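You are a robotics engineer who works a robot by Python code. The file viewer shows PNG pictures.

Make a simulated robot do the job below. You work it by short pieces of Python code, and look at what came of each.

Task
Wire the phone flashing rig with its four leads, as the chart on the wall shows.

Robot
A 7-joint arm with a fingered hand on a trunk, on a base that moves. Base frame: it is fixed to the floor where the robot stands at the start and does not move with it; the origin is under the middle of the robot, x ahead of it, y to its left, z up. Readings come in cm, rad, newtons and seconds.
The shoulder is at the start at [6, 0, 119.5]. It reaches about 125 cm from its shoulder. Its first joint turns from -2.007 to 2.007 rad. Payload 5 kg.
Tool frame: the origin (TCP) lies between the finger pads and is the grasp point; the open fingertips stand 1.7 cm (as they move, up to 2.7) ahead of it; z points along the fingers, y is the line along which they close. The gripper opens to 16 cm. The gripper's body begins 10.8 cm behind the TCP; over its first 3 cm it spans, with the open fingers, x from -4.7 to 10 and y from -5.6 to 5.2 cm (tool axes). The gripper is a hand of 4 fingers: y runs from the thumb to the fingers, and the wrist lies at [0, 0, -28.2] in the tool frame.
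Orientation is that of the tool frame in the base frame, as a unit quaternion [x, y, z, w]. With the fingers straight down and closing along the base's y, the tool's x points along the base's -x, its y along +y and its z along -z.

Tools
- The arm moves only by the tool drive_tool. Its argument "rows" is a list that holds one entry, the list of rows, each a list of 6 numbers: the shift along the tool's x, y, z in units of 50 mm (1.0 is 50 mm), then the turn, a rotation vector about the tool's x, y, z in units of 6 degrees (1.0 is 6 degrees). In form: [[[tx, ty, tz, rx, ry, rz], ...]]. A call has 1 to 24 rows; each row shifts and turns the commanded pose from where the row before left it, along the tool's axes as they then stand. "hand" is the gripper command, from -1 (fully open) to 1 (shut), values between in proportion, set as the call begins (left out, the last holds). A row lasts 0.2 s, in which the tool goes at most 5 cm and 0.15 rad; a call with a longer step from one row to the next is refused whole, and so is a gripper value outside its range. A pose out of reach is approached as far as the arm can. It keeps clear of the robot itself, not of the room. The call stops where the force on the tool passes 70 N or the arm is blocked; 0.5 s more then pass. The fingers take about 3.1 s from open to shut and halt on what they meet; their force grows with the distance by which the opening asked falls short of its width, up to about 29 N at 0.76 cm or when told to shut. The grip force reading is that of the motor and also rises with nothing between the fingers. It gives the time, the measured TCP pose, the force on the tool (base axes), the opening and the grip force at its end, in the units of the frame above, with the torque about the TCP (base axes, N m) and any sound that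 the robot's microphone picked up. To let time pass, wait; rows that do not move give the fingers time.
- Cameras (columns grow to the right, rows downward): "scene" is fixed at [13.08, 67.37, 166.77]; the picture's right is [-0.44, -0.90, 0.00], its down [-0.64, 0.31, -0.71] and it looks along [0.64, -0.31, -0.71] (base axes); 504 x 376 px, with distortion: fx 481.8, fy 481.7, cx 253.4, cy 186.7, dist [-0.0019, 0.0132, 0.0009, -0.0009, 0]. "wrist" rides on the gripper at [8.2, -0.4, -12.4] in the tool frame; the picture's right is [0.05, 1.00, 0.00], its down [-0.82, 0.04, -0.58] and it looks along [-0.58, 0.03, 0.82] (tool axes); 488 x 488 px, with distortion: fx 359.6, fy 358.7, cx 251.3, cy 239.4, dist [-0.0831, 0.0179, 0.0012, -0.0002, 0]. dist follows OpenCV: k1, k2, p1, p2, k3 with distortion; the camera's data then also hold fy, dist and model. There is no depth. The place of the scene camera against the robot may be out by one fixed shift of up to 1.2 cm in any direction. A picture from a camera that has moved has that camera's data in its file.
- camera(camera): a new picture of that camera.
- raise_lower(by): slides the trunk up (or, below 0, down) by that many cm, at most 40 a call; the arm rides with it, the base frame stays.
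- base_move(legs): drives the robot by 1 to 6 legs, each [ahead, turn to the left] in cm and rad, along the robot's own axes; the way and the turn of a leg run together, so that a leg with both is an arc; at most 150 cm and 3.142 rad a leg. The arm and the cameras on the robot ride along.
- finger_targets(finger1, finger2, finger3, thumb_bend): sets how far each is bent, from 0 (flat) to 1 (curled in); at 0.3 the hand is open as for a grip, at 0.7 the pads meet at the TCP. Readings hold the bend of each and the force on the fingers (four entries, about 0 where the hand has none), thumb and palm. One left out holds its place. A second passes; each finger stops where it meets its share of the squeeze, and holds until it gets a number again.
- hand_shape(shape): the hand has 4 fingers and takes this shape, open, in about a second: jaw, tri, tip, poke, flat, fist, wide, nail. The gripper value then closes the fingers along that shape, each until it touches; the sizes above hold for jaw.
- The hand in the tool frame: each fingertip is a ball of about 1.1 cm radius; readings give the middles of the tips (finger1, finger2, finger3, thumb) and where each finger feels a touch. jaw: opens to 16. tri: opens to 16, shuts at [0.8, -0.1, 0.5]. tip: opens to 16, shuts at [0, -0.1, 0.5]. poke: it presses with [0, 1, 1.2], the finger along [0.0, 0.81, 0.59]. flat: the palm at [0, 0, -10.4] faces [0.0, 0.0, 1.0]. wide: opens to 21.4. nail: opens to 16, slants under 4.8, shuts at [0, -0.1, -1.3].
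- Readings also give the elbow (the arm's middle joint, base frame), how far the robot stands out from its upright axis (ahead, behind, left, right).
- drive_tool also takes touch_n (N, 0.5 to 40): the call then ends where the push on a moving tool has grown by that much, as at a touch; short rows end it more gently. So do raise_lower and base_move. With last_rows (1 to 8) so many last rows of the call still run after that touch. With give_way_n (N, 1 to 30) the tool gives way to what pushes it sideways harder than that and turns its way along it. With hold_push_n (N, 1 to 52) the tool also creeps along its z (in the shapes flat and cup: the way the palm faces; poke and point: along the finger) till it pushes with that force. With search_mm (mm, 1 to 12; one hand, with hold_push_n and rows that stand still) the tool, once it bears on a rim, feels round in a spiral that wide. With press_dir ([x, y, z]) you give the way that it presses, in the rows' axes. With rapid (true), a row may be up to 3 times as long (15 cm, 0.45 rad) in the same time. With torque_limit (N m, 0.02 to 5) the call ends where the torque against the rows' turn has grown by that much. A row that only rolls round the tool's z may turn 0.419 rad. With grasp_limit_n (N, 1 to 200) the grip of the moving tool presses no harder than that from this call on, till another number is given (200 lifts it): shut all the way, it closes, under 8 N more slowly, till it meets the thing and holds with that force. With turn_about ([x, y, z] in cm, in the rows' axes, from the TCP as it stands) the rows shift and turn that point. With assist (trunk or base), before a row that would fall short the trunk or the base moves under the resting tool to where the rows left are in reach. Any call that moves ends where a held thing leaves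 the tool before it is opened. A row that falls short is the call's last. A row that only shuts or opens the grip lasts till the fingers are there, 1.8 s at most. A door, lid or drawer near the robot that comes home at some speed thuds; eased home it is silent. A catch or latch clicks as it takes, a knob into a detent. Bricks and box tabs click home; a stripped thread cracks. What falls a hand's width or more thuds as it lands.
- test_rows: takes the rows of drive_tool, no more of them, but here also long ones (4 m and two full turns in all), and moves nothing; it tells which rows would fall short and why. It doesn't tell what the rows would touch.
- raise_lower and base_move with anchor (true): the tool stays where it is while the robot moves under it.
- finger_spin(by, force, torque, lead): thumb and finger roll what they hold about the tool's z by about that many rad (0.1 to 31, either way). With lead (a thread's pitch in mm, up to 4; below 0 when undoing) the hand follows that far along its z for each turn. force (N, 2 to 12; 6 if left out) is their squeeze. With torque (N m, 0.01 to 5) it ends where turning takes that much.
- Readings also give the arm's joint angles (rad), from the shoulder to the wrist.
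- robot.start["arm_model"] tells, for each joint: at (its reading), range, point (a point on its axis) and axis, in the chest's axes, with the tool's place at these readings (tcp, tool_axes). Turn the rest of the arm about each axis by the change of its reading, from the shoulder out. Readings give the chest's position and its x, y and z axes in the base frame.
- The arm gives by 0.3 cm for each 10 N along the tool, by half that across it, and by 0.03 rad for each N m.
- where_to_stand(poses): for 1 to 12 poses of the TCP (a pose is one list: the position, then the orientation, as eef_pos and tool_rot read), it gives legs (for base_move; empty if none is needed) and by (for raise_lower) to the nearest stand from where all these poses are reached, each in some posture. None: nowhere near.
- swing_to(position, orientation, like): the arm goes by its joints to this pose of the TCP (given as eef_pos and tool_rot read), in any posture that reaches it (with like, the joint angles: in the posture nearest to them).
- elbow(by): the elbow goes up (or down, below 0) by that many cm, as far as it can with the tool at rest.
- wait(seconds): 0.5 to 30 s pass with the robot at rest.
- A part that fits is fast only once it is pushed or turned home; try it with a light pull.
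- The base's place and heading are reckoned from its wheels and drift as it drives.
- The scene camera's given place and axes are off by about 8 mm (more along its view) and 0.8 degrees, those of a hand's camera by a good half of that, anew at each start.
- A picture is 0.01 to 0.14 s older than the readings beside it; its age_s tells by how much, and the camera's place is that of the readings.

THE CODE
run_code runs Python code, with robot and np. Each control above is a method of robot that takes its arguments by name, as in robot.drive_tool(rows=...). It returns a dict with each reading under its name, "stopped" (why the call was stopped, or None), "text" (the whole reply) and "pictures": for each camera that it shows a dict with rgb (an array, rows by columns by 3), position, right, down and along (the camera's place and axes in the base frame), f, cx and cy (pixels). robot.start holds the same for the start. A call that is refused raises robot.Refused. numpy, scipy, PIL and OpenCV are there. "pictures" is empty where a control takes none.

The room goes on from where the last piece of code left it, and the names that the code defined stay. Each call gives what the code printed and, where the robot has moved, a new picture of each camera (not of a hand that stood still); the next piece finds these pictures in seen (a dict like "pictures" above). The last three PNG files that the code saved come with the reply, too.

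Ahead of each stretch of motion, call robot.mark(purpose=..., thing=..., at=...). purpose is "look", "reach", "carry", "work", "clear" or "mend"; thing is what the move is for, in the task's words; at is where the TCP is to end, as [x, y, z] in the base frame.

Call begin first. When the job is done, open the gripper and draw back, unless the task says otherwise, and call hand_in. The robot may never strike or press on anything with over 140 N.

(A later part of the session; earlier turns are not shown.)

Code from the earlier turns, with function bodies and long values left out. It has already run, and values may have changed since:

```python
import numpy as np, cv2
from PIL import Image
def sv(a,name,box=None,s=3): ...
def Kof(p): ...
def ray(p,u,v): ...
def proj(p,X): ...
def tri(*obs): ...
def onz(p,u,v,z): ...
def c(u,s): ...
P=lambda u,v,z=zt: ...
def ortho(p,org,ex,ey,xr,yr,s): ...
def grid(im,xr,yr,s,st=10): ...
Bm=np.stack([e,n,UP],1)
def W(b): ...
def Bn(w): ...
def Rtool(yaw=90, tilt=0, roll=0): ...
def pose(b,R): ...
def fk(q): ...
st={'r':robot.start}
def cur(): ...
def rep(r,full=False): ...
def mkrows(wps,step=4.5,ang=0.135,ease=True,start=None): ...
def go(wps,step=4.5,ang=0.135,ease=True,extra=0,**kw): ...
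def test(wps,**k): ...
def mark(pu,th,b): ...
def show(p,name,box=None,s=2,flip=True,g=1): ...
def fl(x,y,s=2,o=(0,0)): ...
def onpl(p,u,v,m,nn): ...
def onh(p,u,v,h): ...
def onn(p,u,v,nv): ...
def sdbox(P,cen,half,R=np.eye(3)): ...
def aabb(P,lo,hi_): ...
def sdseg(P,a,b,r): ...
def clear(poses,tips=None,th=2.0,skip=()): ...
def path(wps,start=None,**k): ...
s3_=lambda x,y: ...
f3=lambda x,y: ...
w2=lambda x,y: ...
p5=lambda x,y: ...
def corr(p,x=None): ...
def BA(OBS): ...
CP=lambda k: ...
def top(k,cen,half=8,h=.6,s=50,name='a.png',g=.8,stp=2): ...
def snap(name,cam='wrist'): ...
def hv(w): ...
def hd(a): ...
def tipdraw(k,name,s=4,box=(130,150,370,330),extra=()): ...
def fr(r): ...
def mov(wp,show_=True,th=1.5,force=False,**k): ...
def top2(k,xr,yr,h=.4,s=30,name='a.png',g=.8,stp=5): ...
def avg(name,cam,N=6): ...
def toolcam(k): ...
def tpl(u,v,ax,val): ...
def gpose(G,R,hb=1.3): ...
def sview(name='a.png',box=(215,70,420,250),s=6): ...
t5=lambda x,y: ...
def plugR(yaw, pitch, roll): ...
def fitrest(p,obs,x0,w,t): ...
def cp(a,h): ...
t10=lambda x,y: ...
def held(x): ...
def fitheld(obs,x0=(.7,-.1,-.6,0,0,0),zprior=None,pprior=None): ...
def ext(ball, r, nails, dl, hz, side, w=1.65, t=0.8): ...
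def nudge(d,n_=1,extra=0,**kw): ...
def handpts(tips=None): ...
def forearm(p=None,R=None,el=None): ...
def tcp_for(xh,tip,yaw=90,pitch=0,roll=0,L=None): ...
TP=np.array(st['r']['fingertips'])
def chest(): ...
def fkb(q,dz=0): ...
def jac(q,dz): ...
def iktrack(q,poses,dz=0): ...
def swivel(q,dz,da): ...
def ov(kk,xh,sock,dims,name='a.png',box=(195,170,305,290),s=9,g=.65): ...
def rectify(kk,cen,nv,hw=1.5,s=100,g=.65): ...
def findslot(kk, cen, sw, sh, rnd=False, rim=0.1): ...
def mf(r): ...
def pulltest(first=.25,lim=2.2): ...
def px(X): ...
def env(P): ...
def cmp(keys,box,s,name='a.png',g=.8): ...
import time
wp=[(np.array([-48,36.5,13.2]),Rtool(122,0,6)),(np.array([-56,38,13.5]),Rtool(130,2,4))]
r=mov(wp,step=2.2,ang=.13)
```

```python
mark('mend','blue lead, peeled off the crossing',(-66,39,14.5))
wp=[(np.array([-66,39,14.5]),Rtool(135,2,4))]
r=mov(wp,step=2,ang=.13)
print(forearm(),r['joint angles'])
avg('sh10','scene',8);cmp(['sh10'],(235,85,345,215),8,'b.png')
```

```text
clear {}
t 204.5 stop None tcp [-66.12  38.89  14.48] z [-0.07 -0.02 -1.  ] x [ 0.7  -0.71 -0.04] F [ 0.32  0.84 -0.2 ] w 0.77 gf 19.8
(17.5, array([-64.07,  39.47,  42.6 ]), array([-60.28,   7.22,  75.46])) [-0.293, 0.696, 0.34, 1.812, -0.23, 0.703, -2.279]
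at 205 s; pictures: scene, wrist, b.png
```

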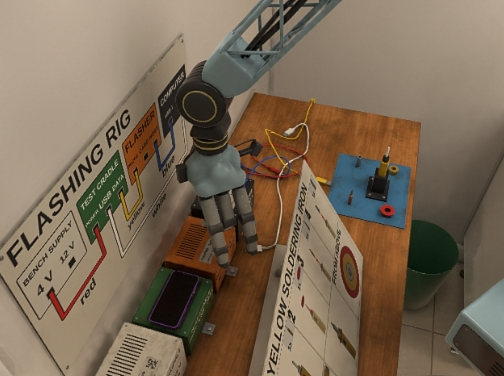

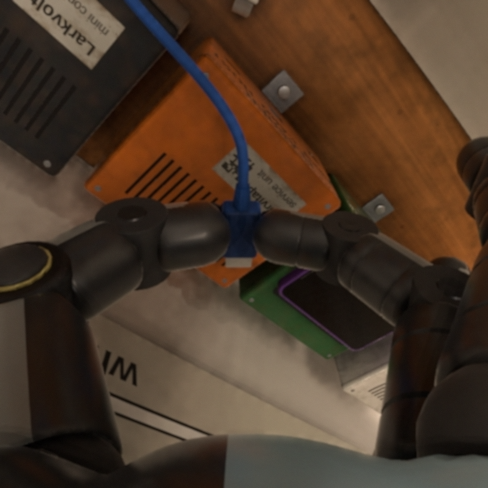

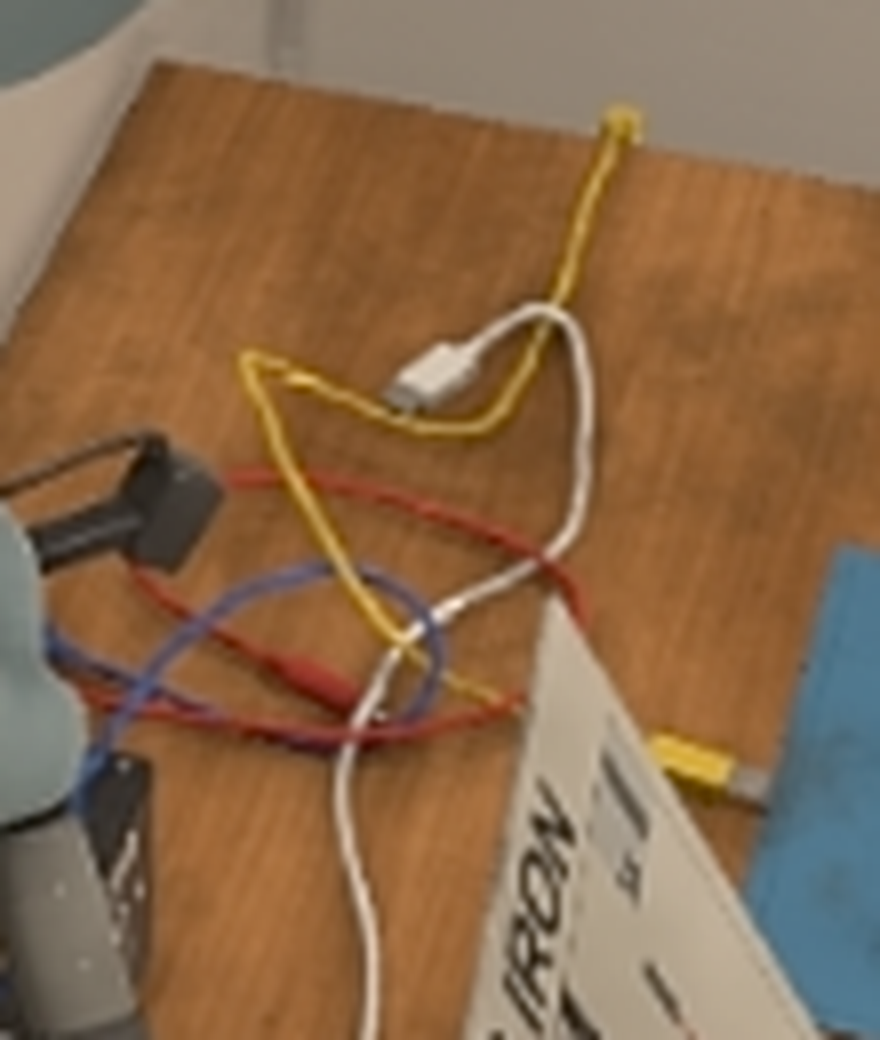

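```python
mark('mend','blue lead, lifted out of the twist',(-29,34.5,50))
wp=[(np.array([-58,38,29]),Rtool(122,10,2)),(np.array([-44,36,42]),Rtool(108,18,0)),(np.array([-29,34.5,50]),Rtool(90,22,0))]
print(robot.test_rows(rows=[mkrows(wp,10,.3)])['text'])
r=mov(wp,step=3,ang=.13)
print(forearm(),r['joint angles'])
avg('sh11','scene',8);cmp(['sh11'],(215,45,345,255),5,'b.png')
```

```text
every row is in reach
fingertips at the last pose, as now bent (base frame): [[88.3, 22.1, 128.5], [95.9, 18.1, 131.1], [91.7, 26.5, 130.8], [98.2, 15.9, 131.2]]
clear {}
t 209.2 stop None tcp [-29.12  34.8   50.3 ] z [-0.    0.37 -0.93] x [ 0.01 -0.93 -0.37] F [-0.85 -0.11 -0.3 ] w 0.75 gf 20.1
(50.5, array([-29.06,  24.28,  76.46]), array([-55.78, -12.54,  85.07])) [0.265, 0.353, 0.305, 1.518, 0.154, 0.986, -2.311]
at 210 s; pictures: scene, wrist, b.png
```

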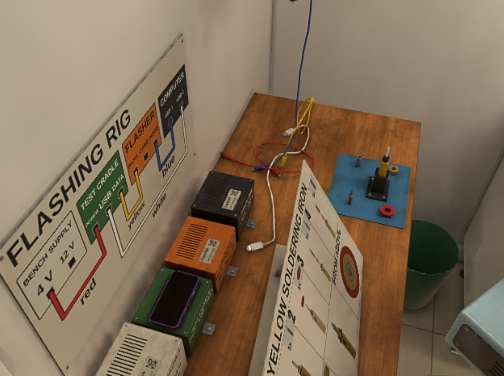

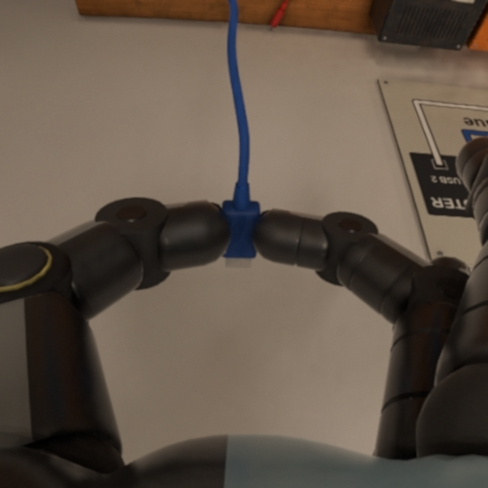

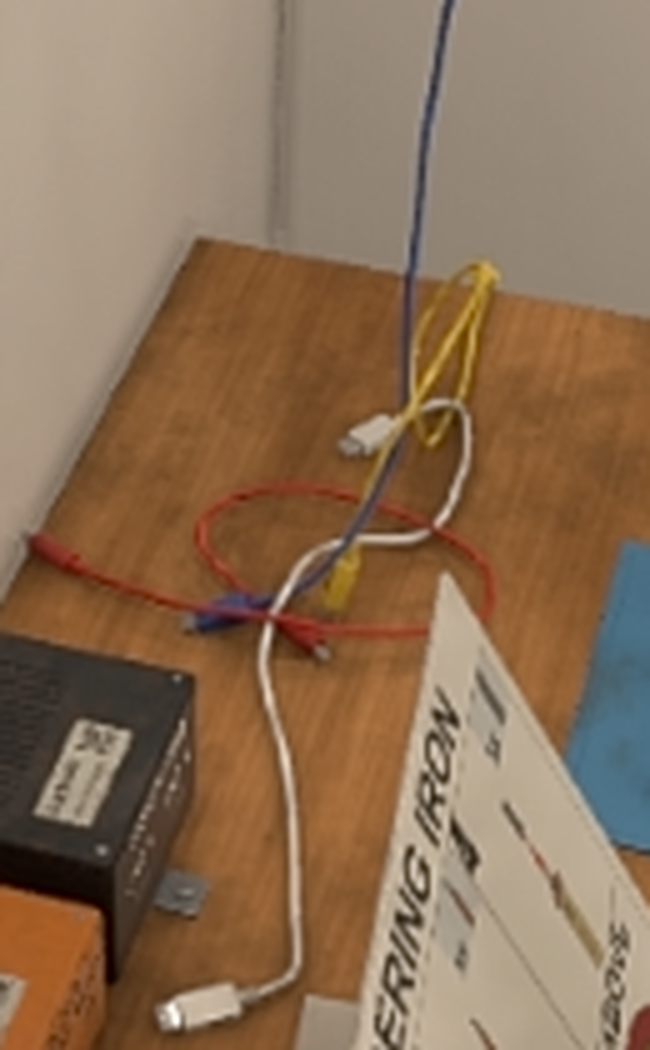

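```python
mark('mend','blue lead, lifted out of the twist',(-28,36,63))
wp=[(np.array([-28,36,63]),Rtool(90,25,0))]
print(robot.test_rows(rows=[mkrows(wp,10,.3)])['text'])
r=mov(wp,step=2,ang=.13)
print(forearm(),r['joint angles'])
avg('sh12','scene',8);cmp(['sh12'],(215,45,345,255),5,'b.png')
```

```text
every row is in reach
fingertips at the last pose, as now bent (base frame): [[90.1, 22.4, 141.1], [97.5, 18.2, 143.9], [93.4, 26.7, 143.7], [99.8, 16.0, 143.9]]
clear {}
t 211.8 stop None tcp [-27.62  35.93  62.77] z [-0.    0.42 -0.91] x [-0.   -0.91 -0.42] F [ 0.19 -0.5  -0.6 ] w 0.0 gf 16.5
(58.8, array([-27.58,  24.11,  88.38]), array([-56.28, -12.34,  85.13])) [0.248, 0.351, 0.279, 1.257, 0.183, 1.21, -2.274]
at 214 s; pictures: scene, wrist, b.png
```

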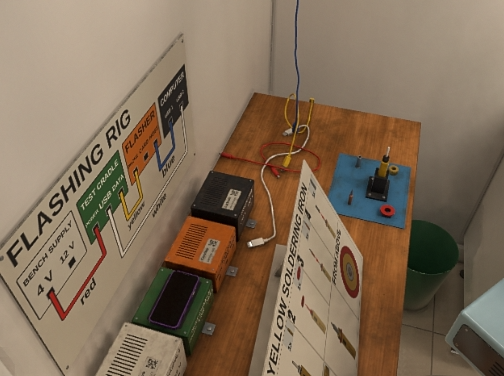

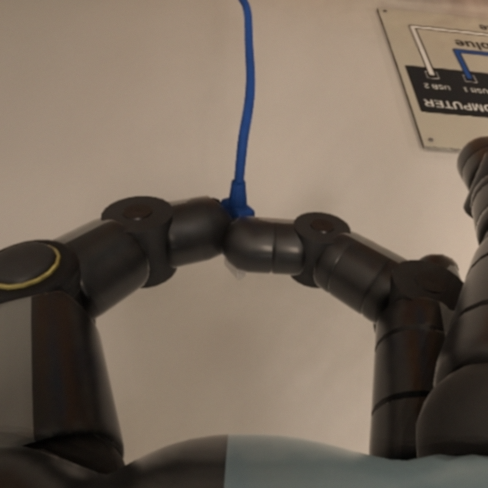

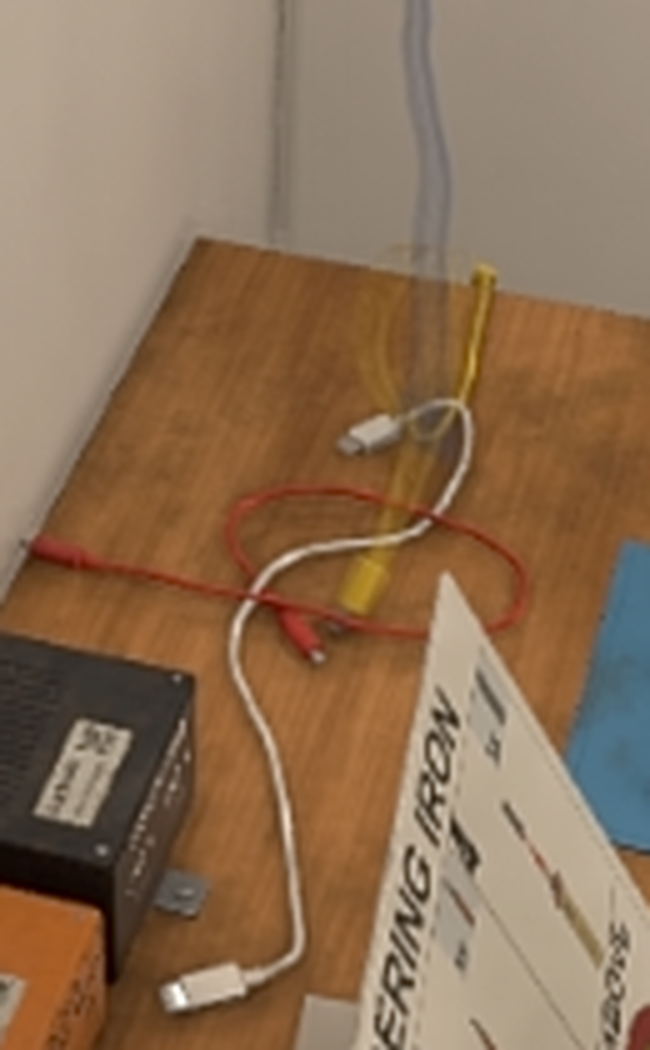

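```python
print(st['r']['finger forces'],st['r']['fingertips'],st['r']['bend'])
avg('sh13','scene',2);cmp(['sh13'],(215,45,345,255),5,'b.png')
avg('b6','wrist',3);tipdraw('b6','a.png',s=5)
```

```text
[0.0, 16.4, 0.1, 0.1, 17.0, 0.0] [[3.02, 10.21, 0.07], [0.02, 0.07, -1.91], [-2.89, 10.24, 0.09], [0.03, -1.85, -1.06]] [0.21, 0.8, 0.21, 0.59]
at 218 s; pictures: b.png, a.png
```

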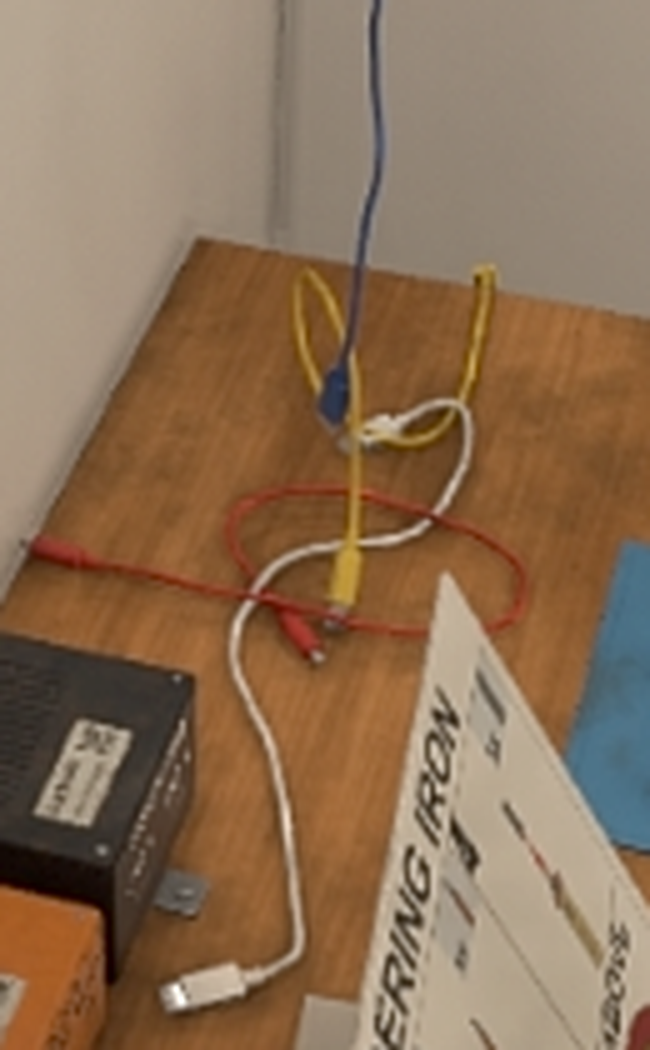

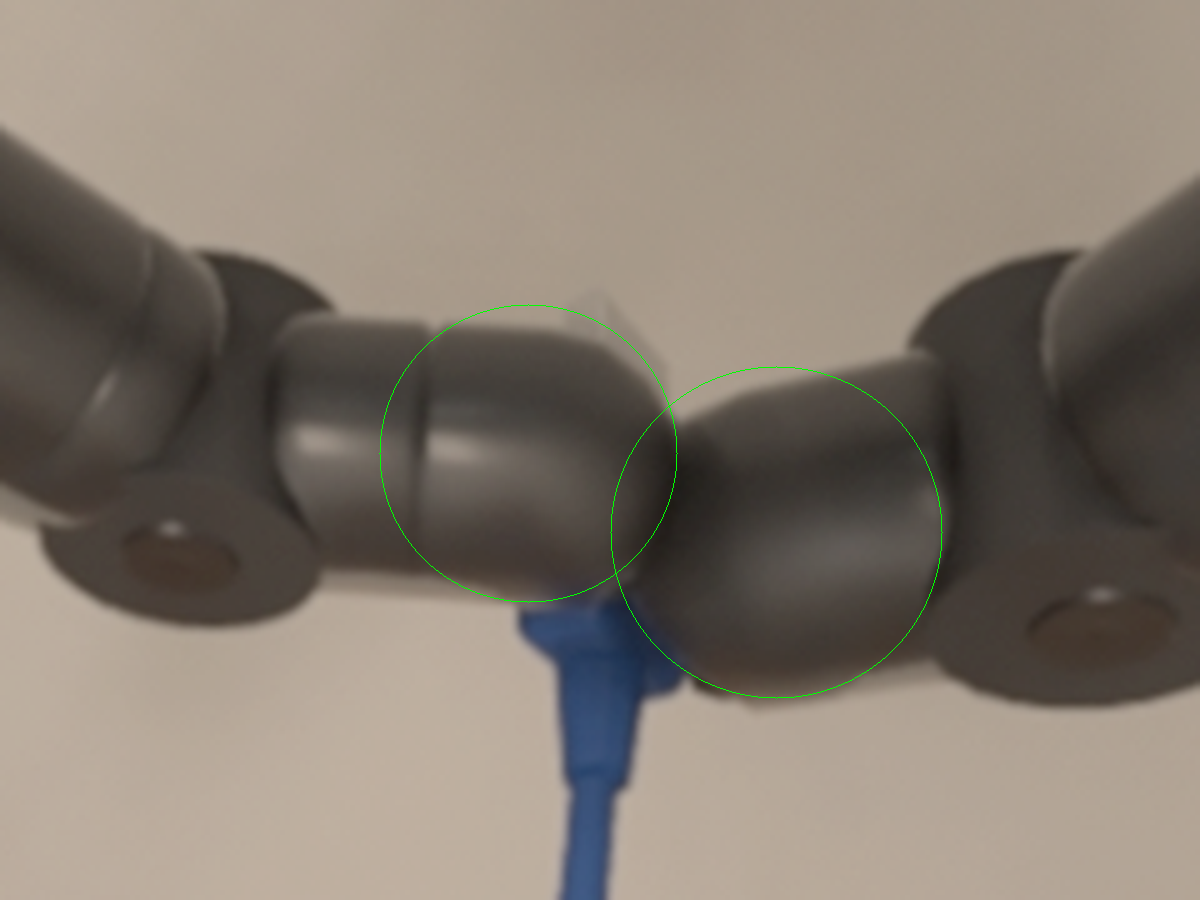

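```python
def layU(s):
    if s<16: return np.array([-17.5,25-s]),-90.
    r_=5.8
    if s<16+np.pi*r_:
        a=(s-16)/r_;return np.array([-17.5+r_-r_*np.cos(a),9-r_*np.sin(a)]),-90+np.degrees(a)
    return np.array([-17.5+2*r_,9+s-16-np.pi*r_]),90.
Lc=52.;wpl=[]
for s in (0,8,16,22,28,34,40):
    P_,a=layU(s);d=min(8,(Lc-s)*.75);Q,_=layU(s+d)
    xy=.5*(Q+P_+d*hd(a)[:2]);h=np.sqrt((57*(Lc-s)/Lc)**2-d*d)
    if s==0: xy=P_+4*hd(a)[:2];h=58
    wpl.append((np.r_[xy,h],Rtool(max(a,-60),18 if h>20 else 12,8)));print(s,wpl[-1][0],a)
wpl.append((np.array([-6,24.5,3.5]),Rtool(90,10,8)))
wp0=[(np.array([-24,28,65]),Rtool(30,22,0)),(np.array([-18.5,22,63]),Rtool(-45,20,5))]
print(robot.test_rows(rows=[mkrows(wp0+wpl,25,.6)])['text'])
print(clear(path(wp0+wpl)))
ps=[robot.camera(camera='scene')['pictures']['scene']['rgb'] for _ in range(4)]
Image.fromarray(np.hstack([np.array(Image.fromarray(a).crop((255,90,325,190)).resize((350,500),Image.LANCZOS)) for a in ps])).save('a.png')
```

```text
0 [-17.5  21.   58. ] -90.0
8 [-17.5    9.    47.56] -90.0
16 [-15.15   2.15  38.64] -90.0
22 [-7.58  2.53 31.9 ] -30.728503951983797
28 [-3.9   9.25 25.06] 28.542992096032407
34 [-5.75 16.78 18.04] 87.8144881440486
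40 [-5.9  22.78 10.44] 90.0
every row is in reach
fingertips at the last pose, as now bent (base frame): [[98.1, -1.0, 83.8], [107.0, -5.8, 85.3], [102.2, 3.3, 84.8], [108.4, -6.9, 84.2]]
{}
at 218 s; pictures: scene, wrist, a.png
```

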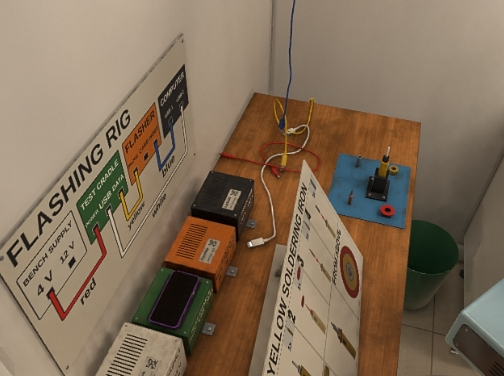

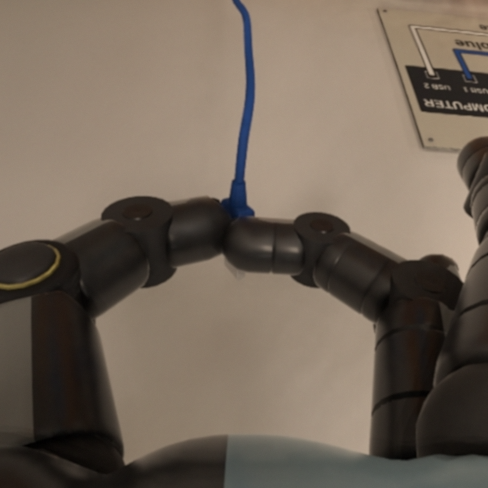

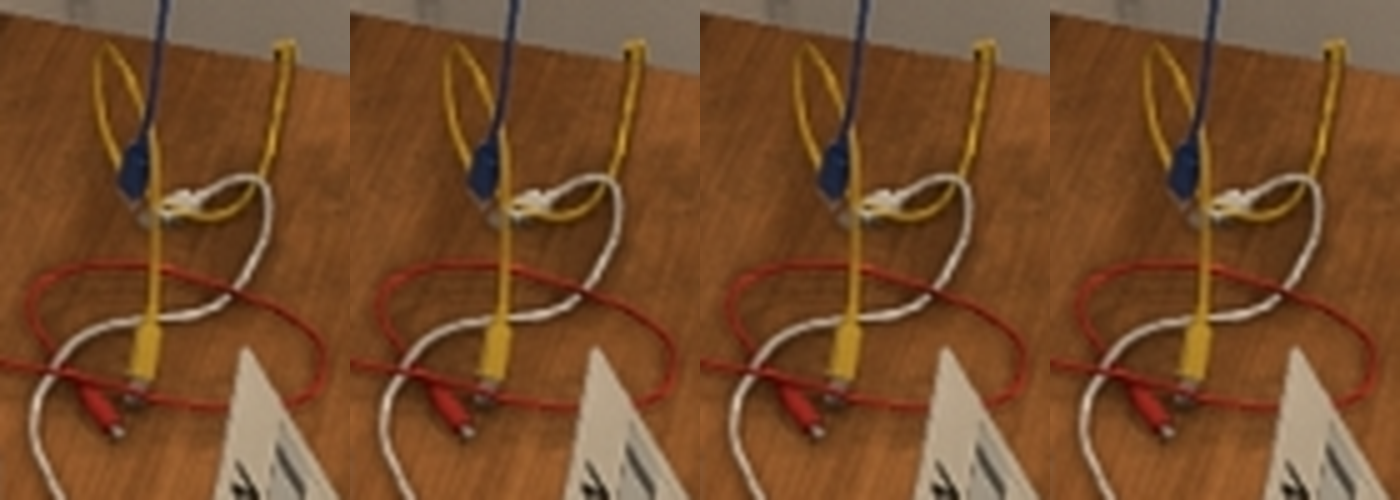

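```python
print(onpl(CP('sh13'),281,132,np.array([-28,0,0.]),np.array([1.,0,0])),onn(CP('sh13'),281,132,34))
mark('mend','blue lead, laid aside clear of the others',(-18,21.5,63))
wp0=[(np.array([-27,34,68]),Rtool(70,24,0)),(np.array([-22.5,27,69]),Rtool(10,22,0)),(np.array([-17.5,21.5,64]),Rtool(-55,20,4))]
r=mov(wp0,step=2,ang=.13)
print(r['finger forces'],r['joint angles'])
```

```text
[-28.    35.31   8.11] [-33.94  34.    12.92]
clear {}
t 223.0 stop None tcp [-17.58  21.65  64.16] z [ 0.25 -0.24 -0.94] x [-0.52  0.78 -0.34] F [ 0.54 -0.59 -0.6 ] w 0.0 gf 20.1
[0.0, 25.1, 0.1, 0.0, 26.1, 0.1] [-0.08, 0.482, -0.222, 1.007, -0.257, 1.655, 0.166]
at 223 s; pictures: scene, wrist
```

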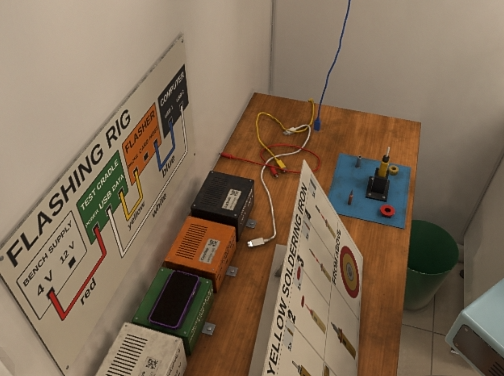

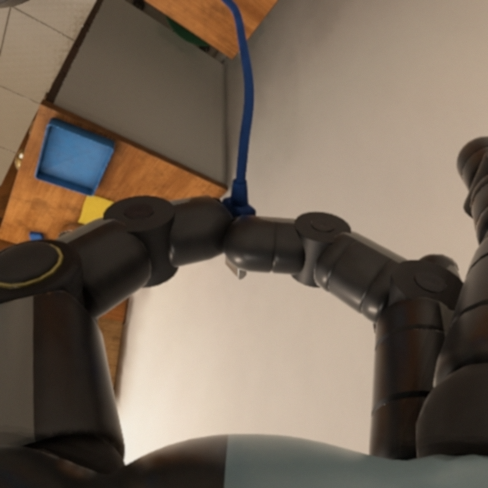

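```python
time.sleep(2)
ps=[robot.camera(camera='scene')['pictures']['scene'] for _ in range(4)]
for q in ps:
    a=q['rgb'].astype(int)[100:150,305:345];m=(a[...,2]-a[...,0]>15);ys,xs=np.nonzero(m);v=ys.max();u=xs[ys>=v-2].mean()
    print(u+305,v+100,onh(corr(q),u+305,v+100,9))
Image.fromarray(np.hstack([np.array(Image.fromarray(a['rgb']).crop((285,90,355,190)).resize((350,500),Image.LANCZOS)) for a in ps])).save('a.png')
```

```text
322.0 119 [-20.65  26.19   9.  ]
322.0 119 [-20.65  26.19   9.  ]
322.125 119 [-20.64  26.16   9.  ]
322.125 119 [-20.64  26.16   9.  ]
at 227 s; pictures: a.png
```

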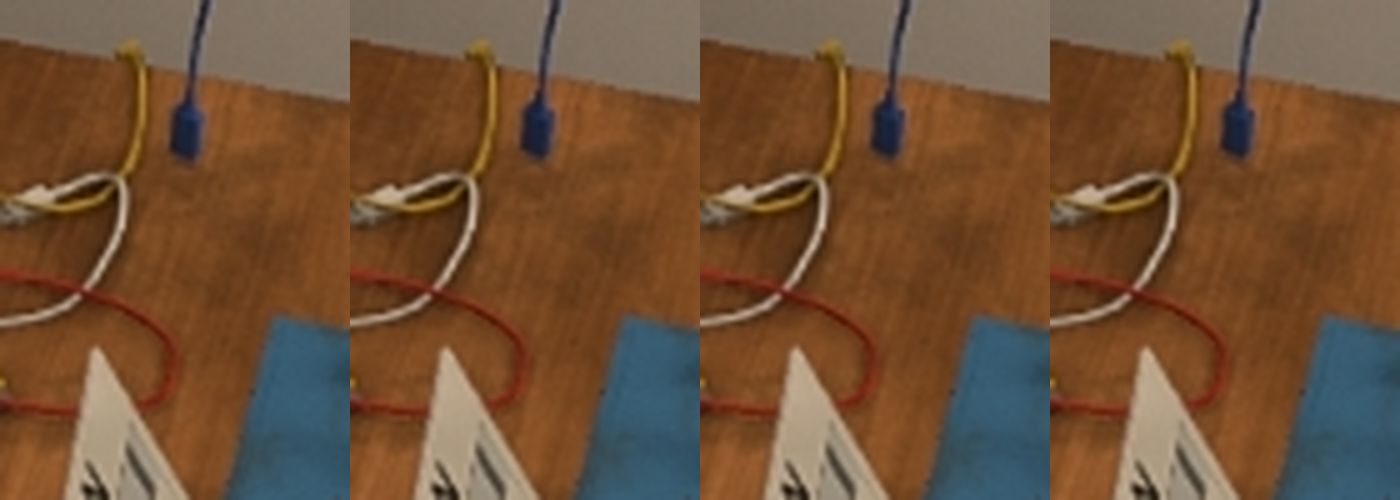

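```python
Lc=52.;wpl=[]
for s in (0,8,16,22,28,34,41):
    P_,a=layU(s);ya=max(a,-58);k_=min(1,(Lc-s)/16)
    Q,_=layU(s+4);V=P_ if s==0 else .5*(Q+P_+4*hd(a)[:2])
    xy=V+5*k_*hd(ya)[:2];h=56*(Lc-s)/Lc-(0 if s==0 else 1.5)
    wpl.append((np.r_[xy,h],Rtool(ya,18 if h>20 else 12,6)));print(s,wpl[-1][0],a)
wpl.append((np.array([-6.3,24,4.]),Rtool(90,10,8)))
mark('mend','blue lead, laid aside clear of the others',(-6.3,24.5,.5))
r=mov(wpl,step=3,ang=.13)
print(r['finger forces'],r['joint angles'],r['bend'])
avg('b7','wrist',3);tipdraw('b7','a.png',s=4)
sview('b.png',(215,85,430,250),5)
```

```text
0 [-14.85  20.76  56.  ] -90.0
8 [-14.85   8.76  45.88] -90.0
16 [-14.19   0.91  37.27] -90.0
22 [-6.72  0.06 30.81] -30.728503951983797
28 [-1.48  8.71 24.35] 28.542992096032407
34 [-5.64 17.77 17.88] 87.8144881440486
41 [-5.9  23.22 10.35] 90.0
clear {}
t 231.8 stop None tcp [-3.48  2.13 27.51] z [ 0.32  0.06 -0.95] x [-0.94  0.15 -0.31] F [ 0.78  0.04 -0.4 ] w 0.0 gf 20.0
t 236.2 stop None tcp [-6.08 23.89  3.82] z [-0.13  0.18 -0.97] x [-0.03 -0.98 -0.18] F [-0.06  0.36  0.2 ] w 0.0 gf 20.2
[0.0, 24.9, 0.1, 0.1, 25.5, 0.0] [0.653, 1.175, 0.609, 1.236, -0.436, 0.888, -2.313] [0.27, 0.79, 0.27, 0.6]
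at 236 s; pictures: scene, wrist, a.png, b.png
```

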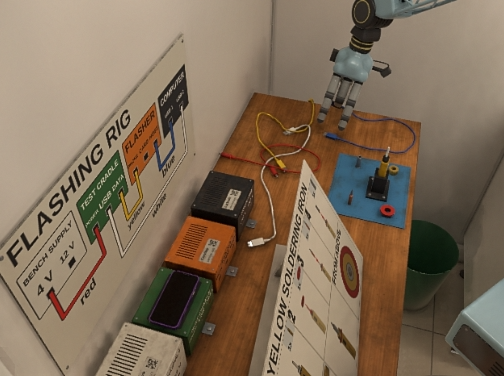

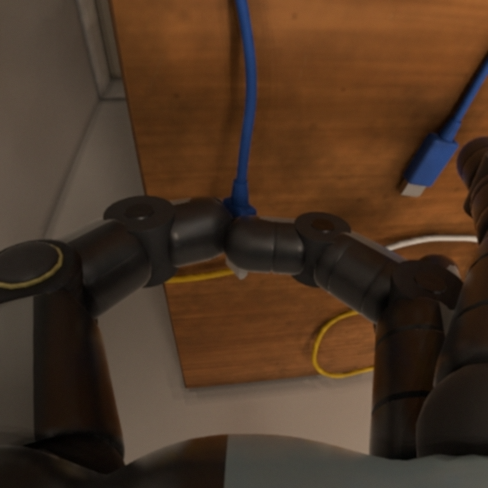

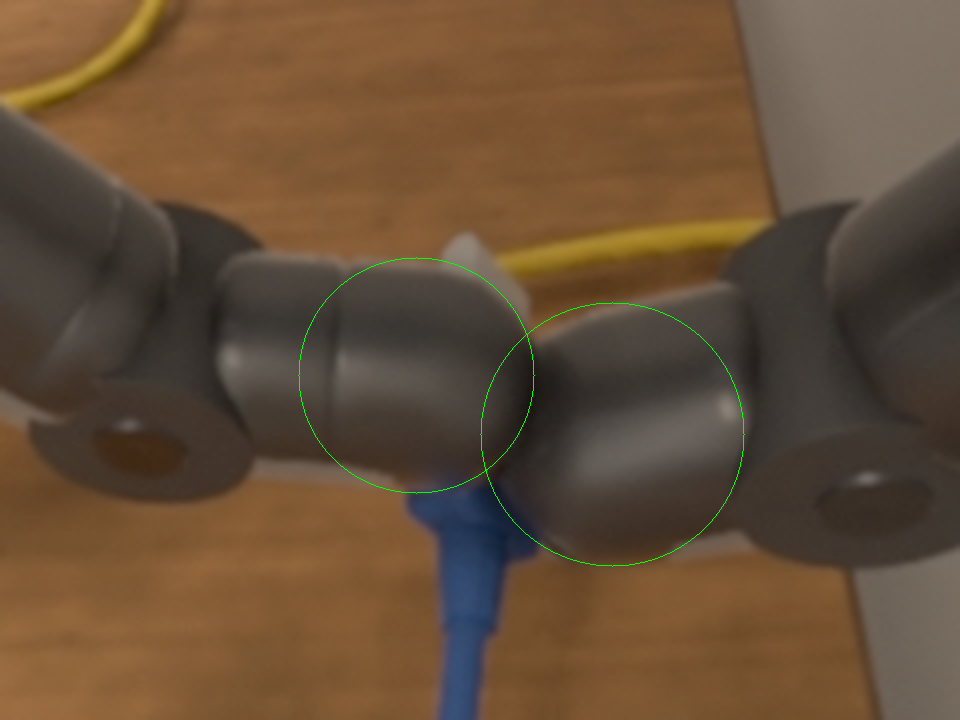

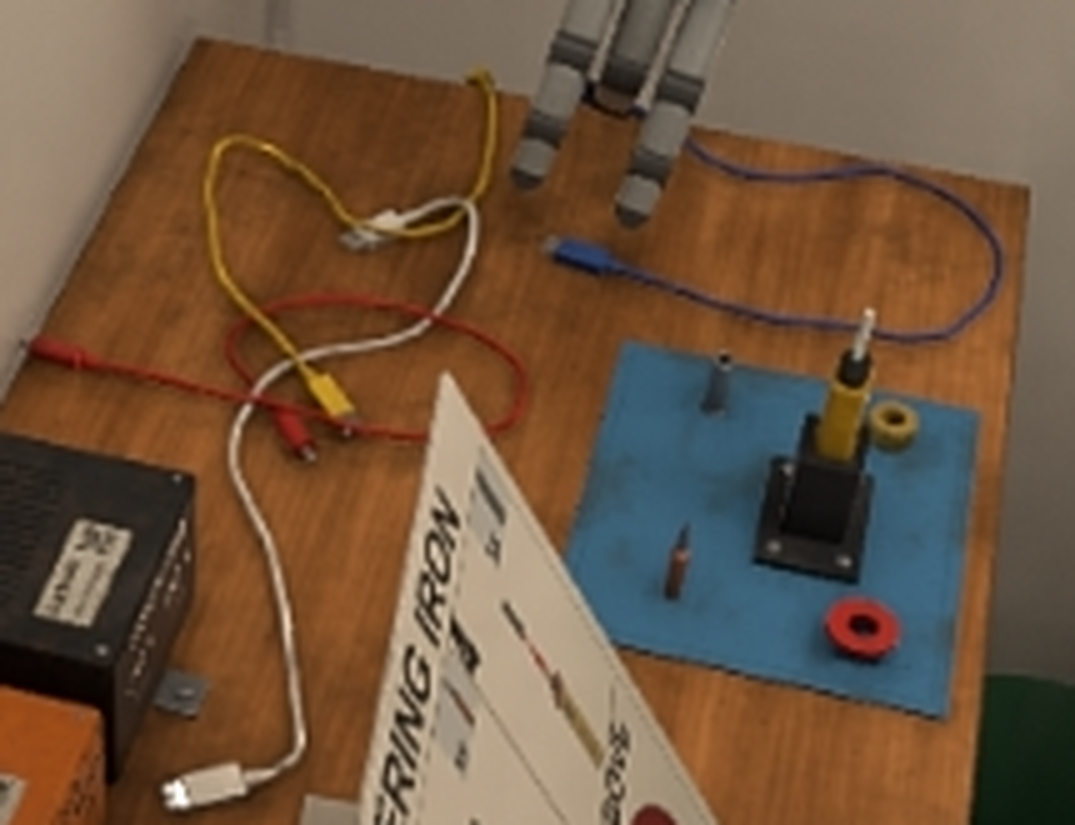

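```python
r=go([(np.array([-6.3,24.3,.85]),Rtool(90,10,8))],step=1.2)
mark('clear','blue lead plug',(-6.5,24.3,5))
r=rep(robot.drive_tool(rows=[[[0.]*6]*2],hand=hv(3.)))
r=go([(np.array([-6.6,24.3,4.5]),Rtool(90,8,6))],step=1.5)
avg('b8','wrist',3);tipdraw('b8','c.png',s=4,box=(130,170,370,400))
mark('reach','red lead plug',(-27,35,16))
r=mov([(np.array([-14,29,13]),Rtool(90,2,2)),(np.array([-27,35,17.]),Rtool(90,-5,0))],step=3.5,ang=.14,hand=hv(4))
avg('h5','wrist',6);avg('sh14','scene',5)
top2('h5',(-47,-7),(22,51),h=0.6,s=32,name='a.png')
cmp(['sh14'],(215,90,340,225),8,'b.png')
```

```text
t 237.5 stop None tcp [-6.43 24.29  1.08] z [-0.14  0.17 -0.97] x [-0.02 -0.98 -0.17] F [ 0.2  -2.13  7.4 ] w 0.0 gf 20.4
t 239.7 stop None tcp [-6.43 24.3   1.06] z [-0.14  0.17 -0.97] x [-0.02 -0.98 -0.17] F [ 0.05 -0.5   0.6 ] w 3.04 gf 0.0
t 241.0 stop None tcp [-6.6  24.36  4.16] z [-0.1   0.14 -0.99] x [-0.02 -0.99 -0.14] F [-0.29 -0.27 -0.8 ] w 3.04 gf 0.1
clear {}
t 243.2 stop None tcp [-27.23  35.03  17.3 ] z [ 0.   -0.08 -1.  ] x [-0.   -1.    0.08] F [ 0.63 -0.1  -0.9 ] w 3.71 gf 0.2
at 243 s; pictures: scene, wrist, c.png, a.png, b.png
```

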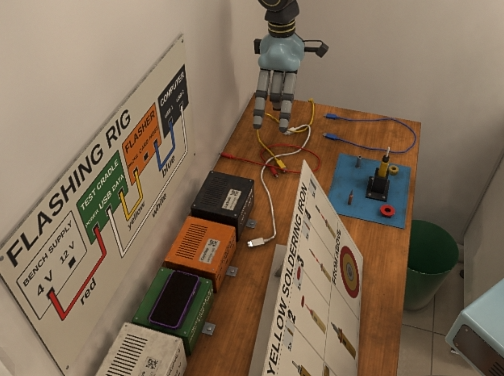

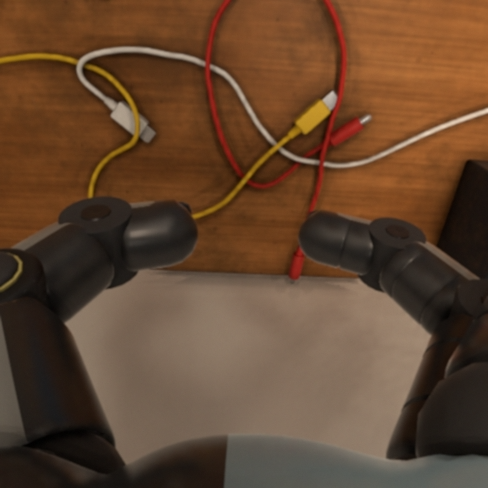

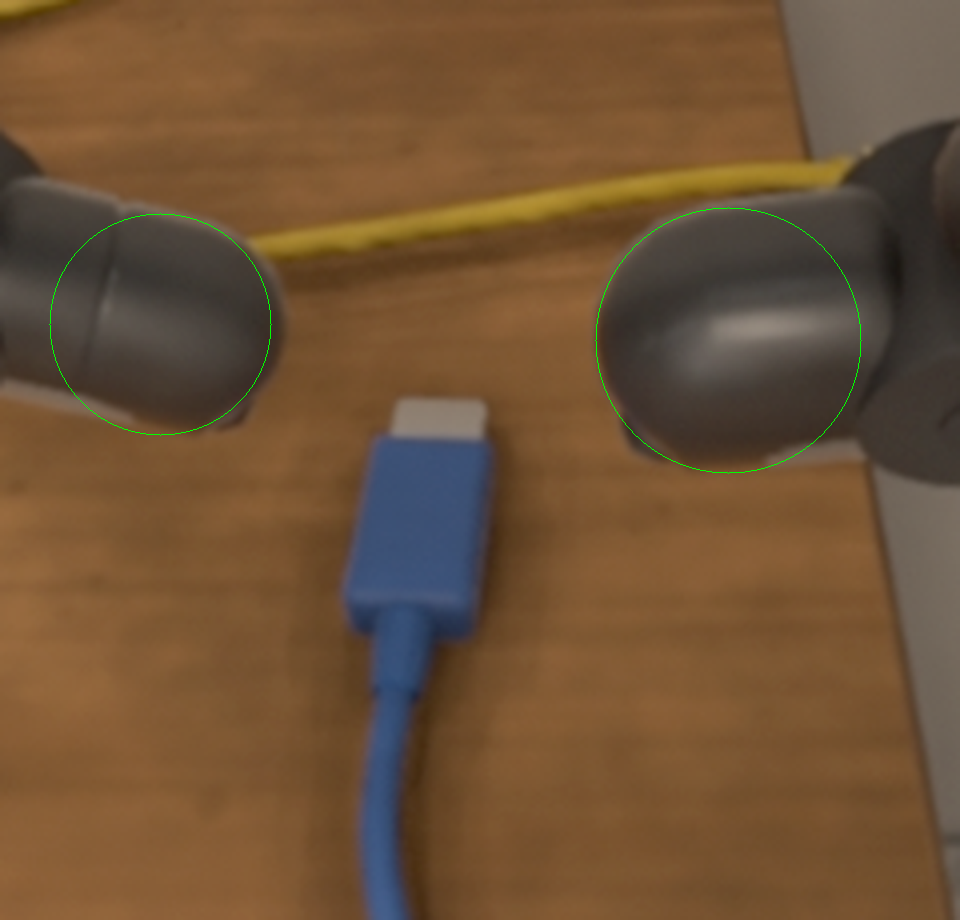

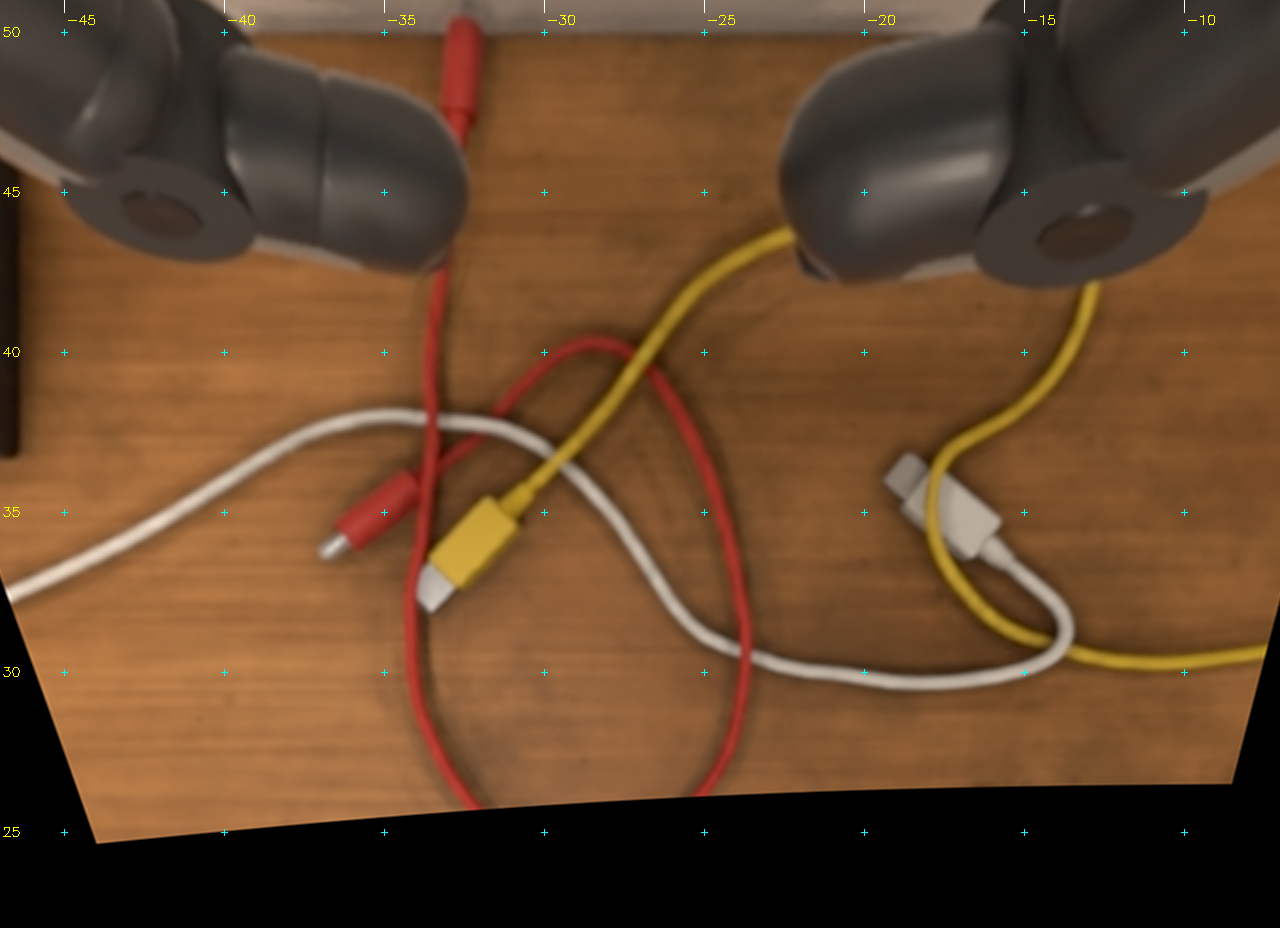

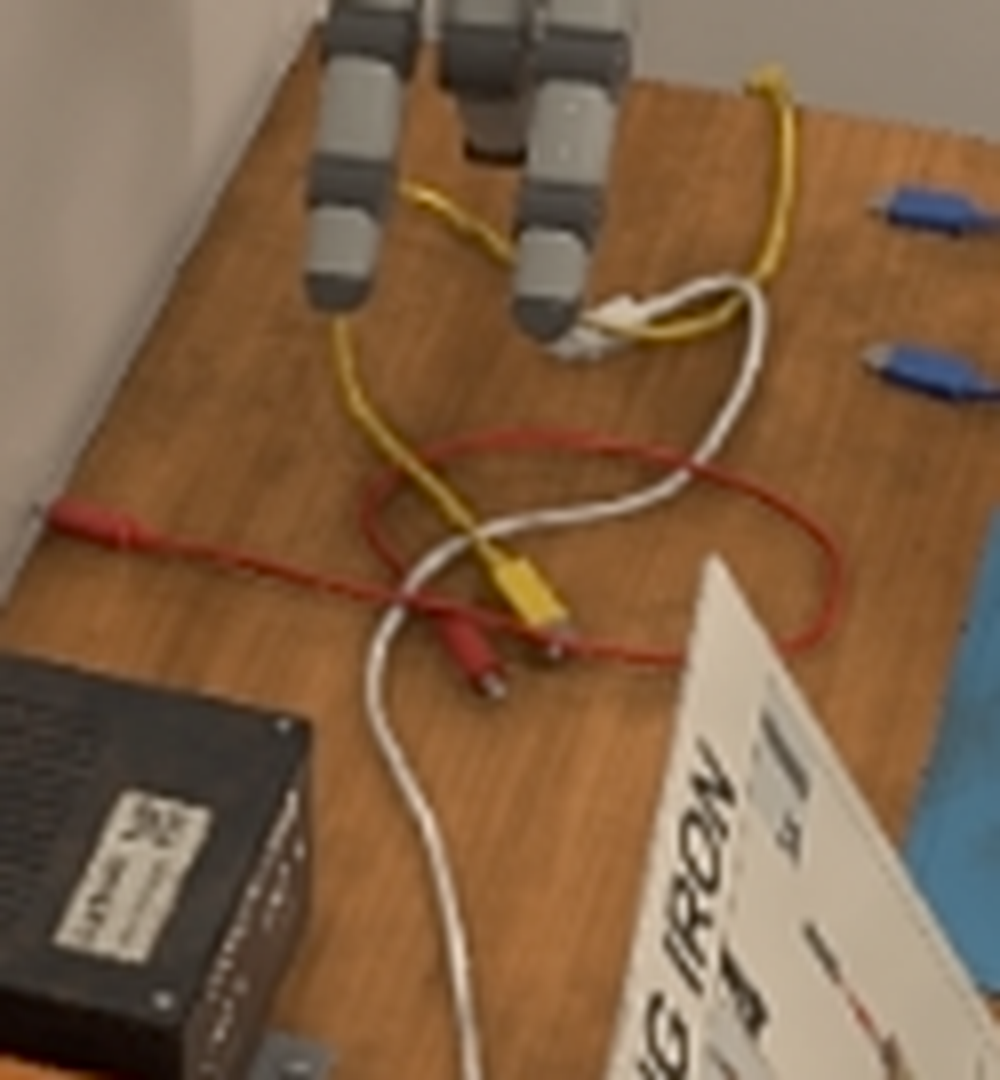

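```python
G=(-32.7,47.7);Rg=Rtool(100,18,5);pg=gpose(G,Rg,1.3);print(pg)
zb=(Bm.T@Rg)[:,2]
wp=[(np.array([-30,41.5,11.5]),Rtool(96,10,3)),(pg+[.2,-1.8,4.5],Rg)]
print(clear(path(wp+[(pg,Rg)]),TP,3))
mark('reach','red lead plug',pg)
r=mov(wp,step=3,ang=.12,hand=hv(2.4))
avg('r1','wrist',6)
top('r1',(-33,48),4,h=.65,s=100,name='b.png',stp=1)
tipdraw('r1','c.png',s=5,box=(130,170,370,400))
```

```text
[-33.02  48.05   0.08]
{'computer': (0.1, 'f3', 20), 'wall': (-0.16, 'blk', 21), 'table': (0.08, 'f2', 21)}
clear {'computer': (0.17, 'f3', 24)}
NOT MOVED
at 243 s; pictures: b.png, c.png
```

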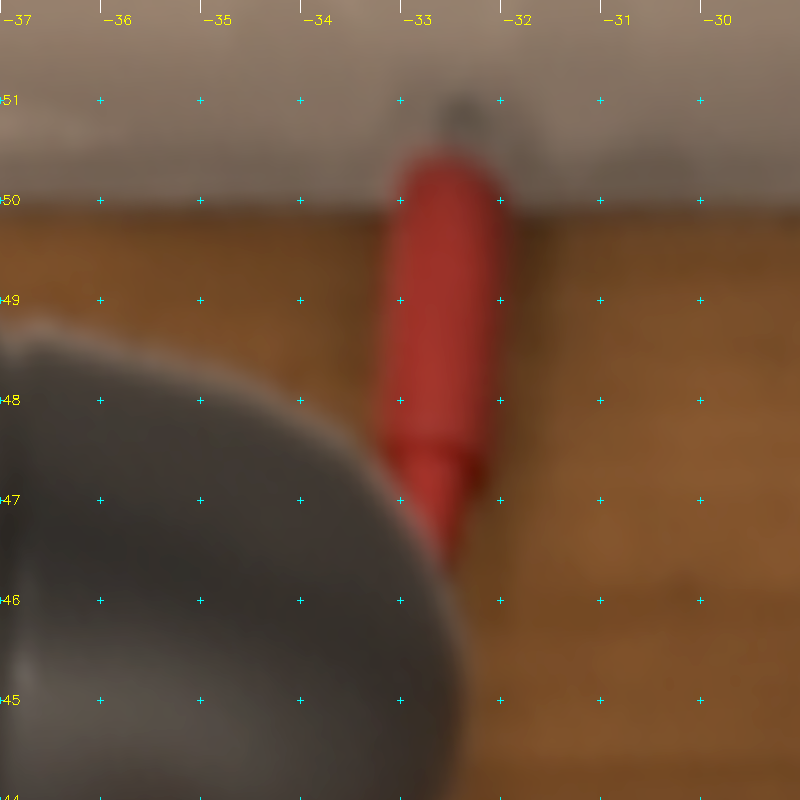

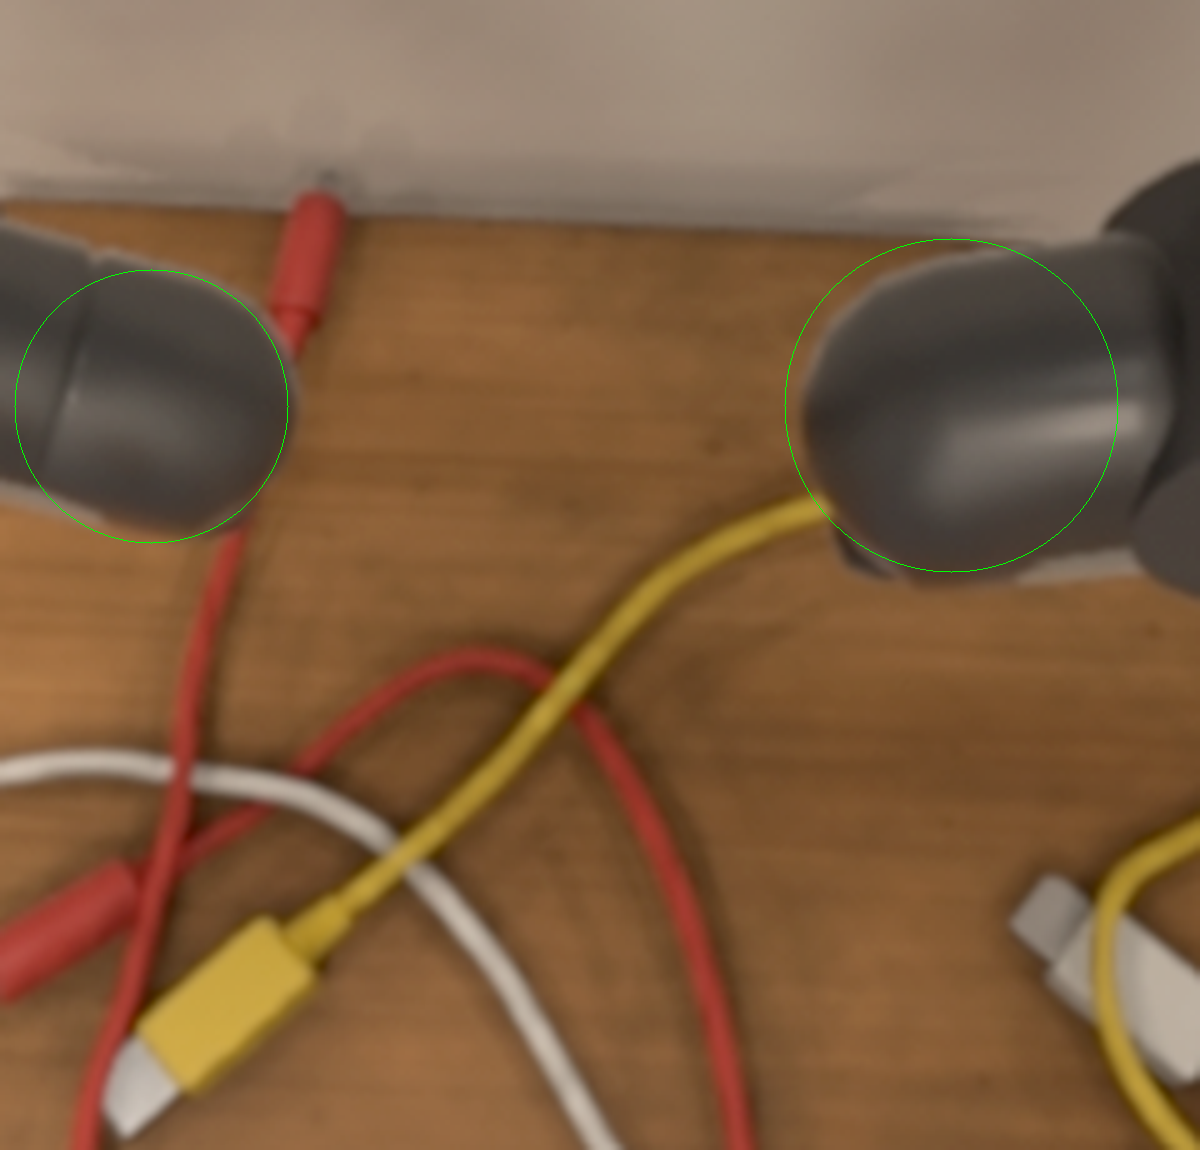

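```python
G=(-31.9,47.85);Rg=Rtool(99,18,5);pg=gpose(G,Rg,1.3);print(pg)
wp=[(np.array([-29,41.5,11.5]),Rtool(96,10,3)),(pg+[.5,-1.8,4.5],Rg)]
print(clear(path(wp+[(pg,Rg)]),TP,3))
mark('reach','red lead plug',pg)
r=mov(wp,step=3,ang=.12,hand=hv(3.4))
avg('r1','wrist',6)
top('r1',(-33,48),4,h=.65,s=100,name='b.png',stp=1)
tipdraw('r1','c.png',s=5,box=(130,170,370,400))
```

```text
[-32.22  48.21   0.08]
{'wall': (-0.3, 'blk', 21), 'computer': (1.0, 'f3', 20), 'table': (0.08, 'f2', 21)}
clear {'computer': (1.28, 'f3', 21)}
t 245.1 stop None tcp [-31.71  46.46   4.58] z [-0.13  0.29 -0.95] x [ 0.12 -0.94 -0.3 ] F [-0.11 -0.92  0.4 ] w 3.37 gf 0.2
at 245 s; pictures: scene, wrist, b.png, c.png
```

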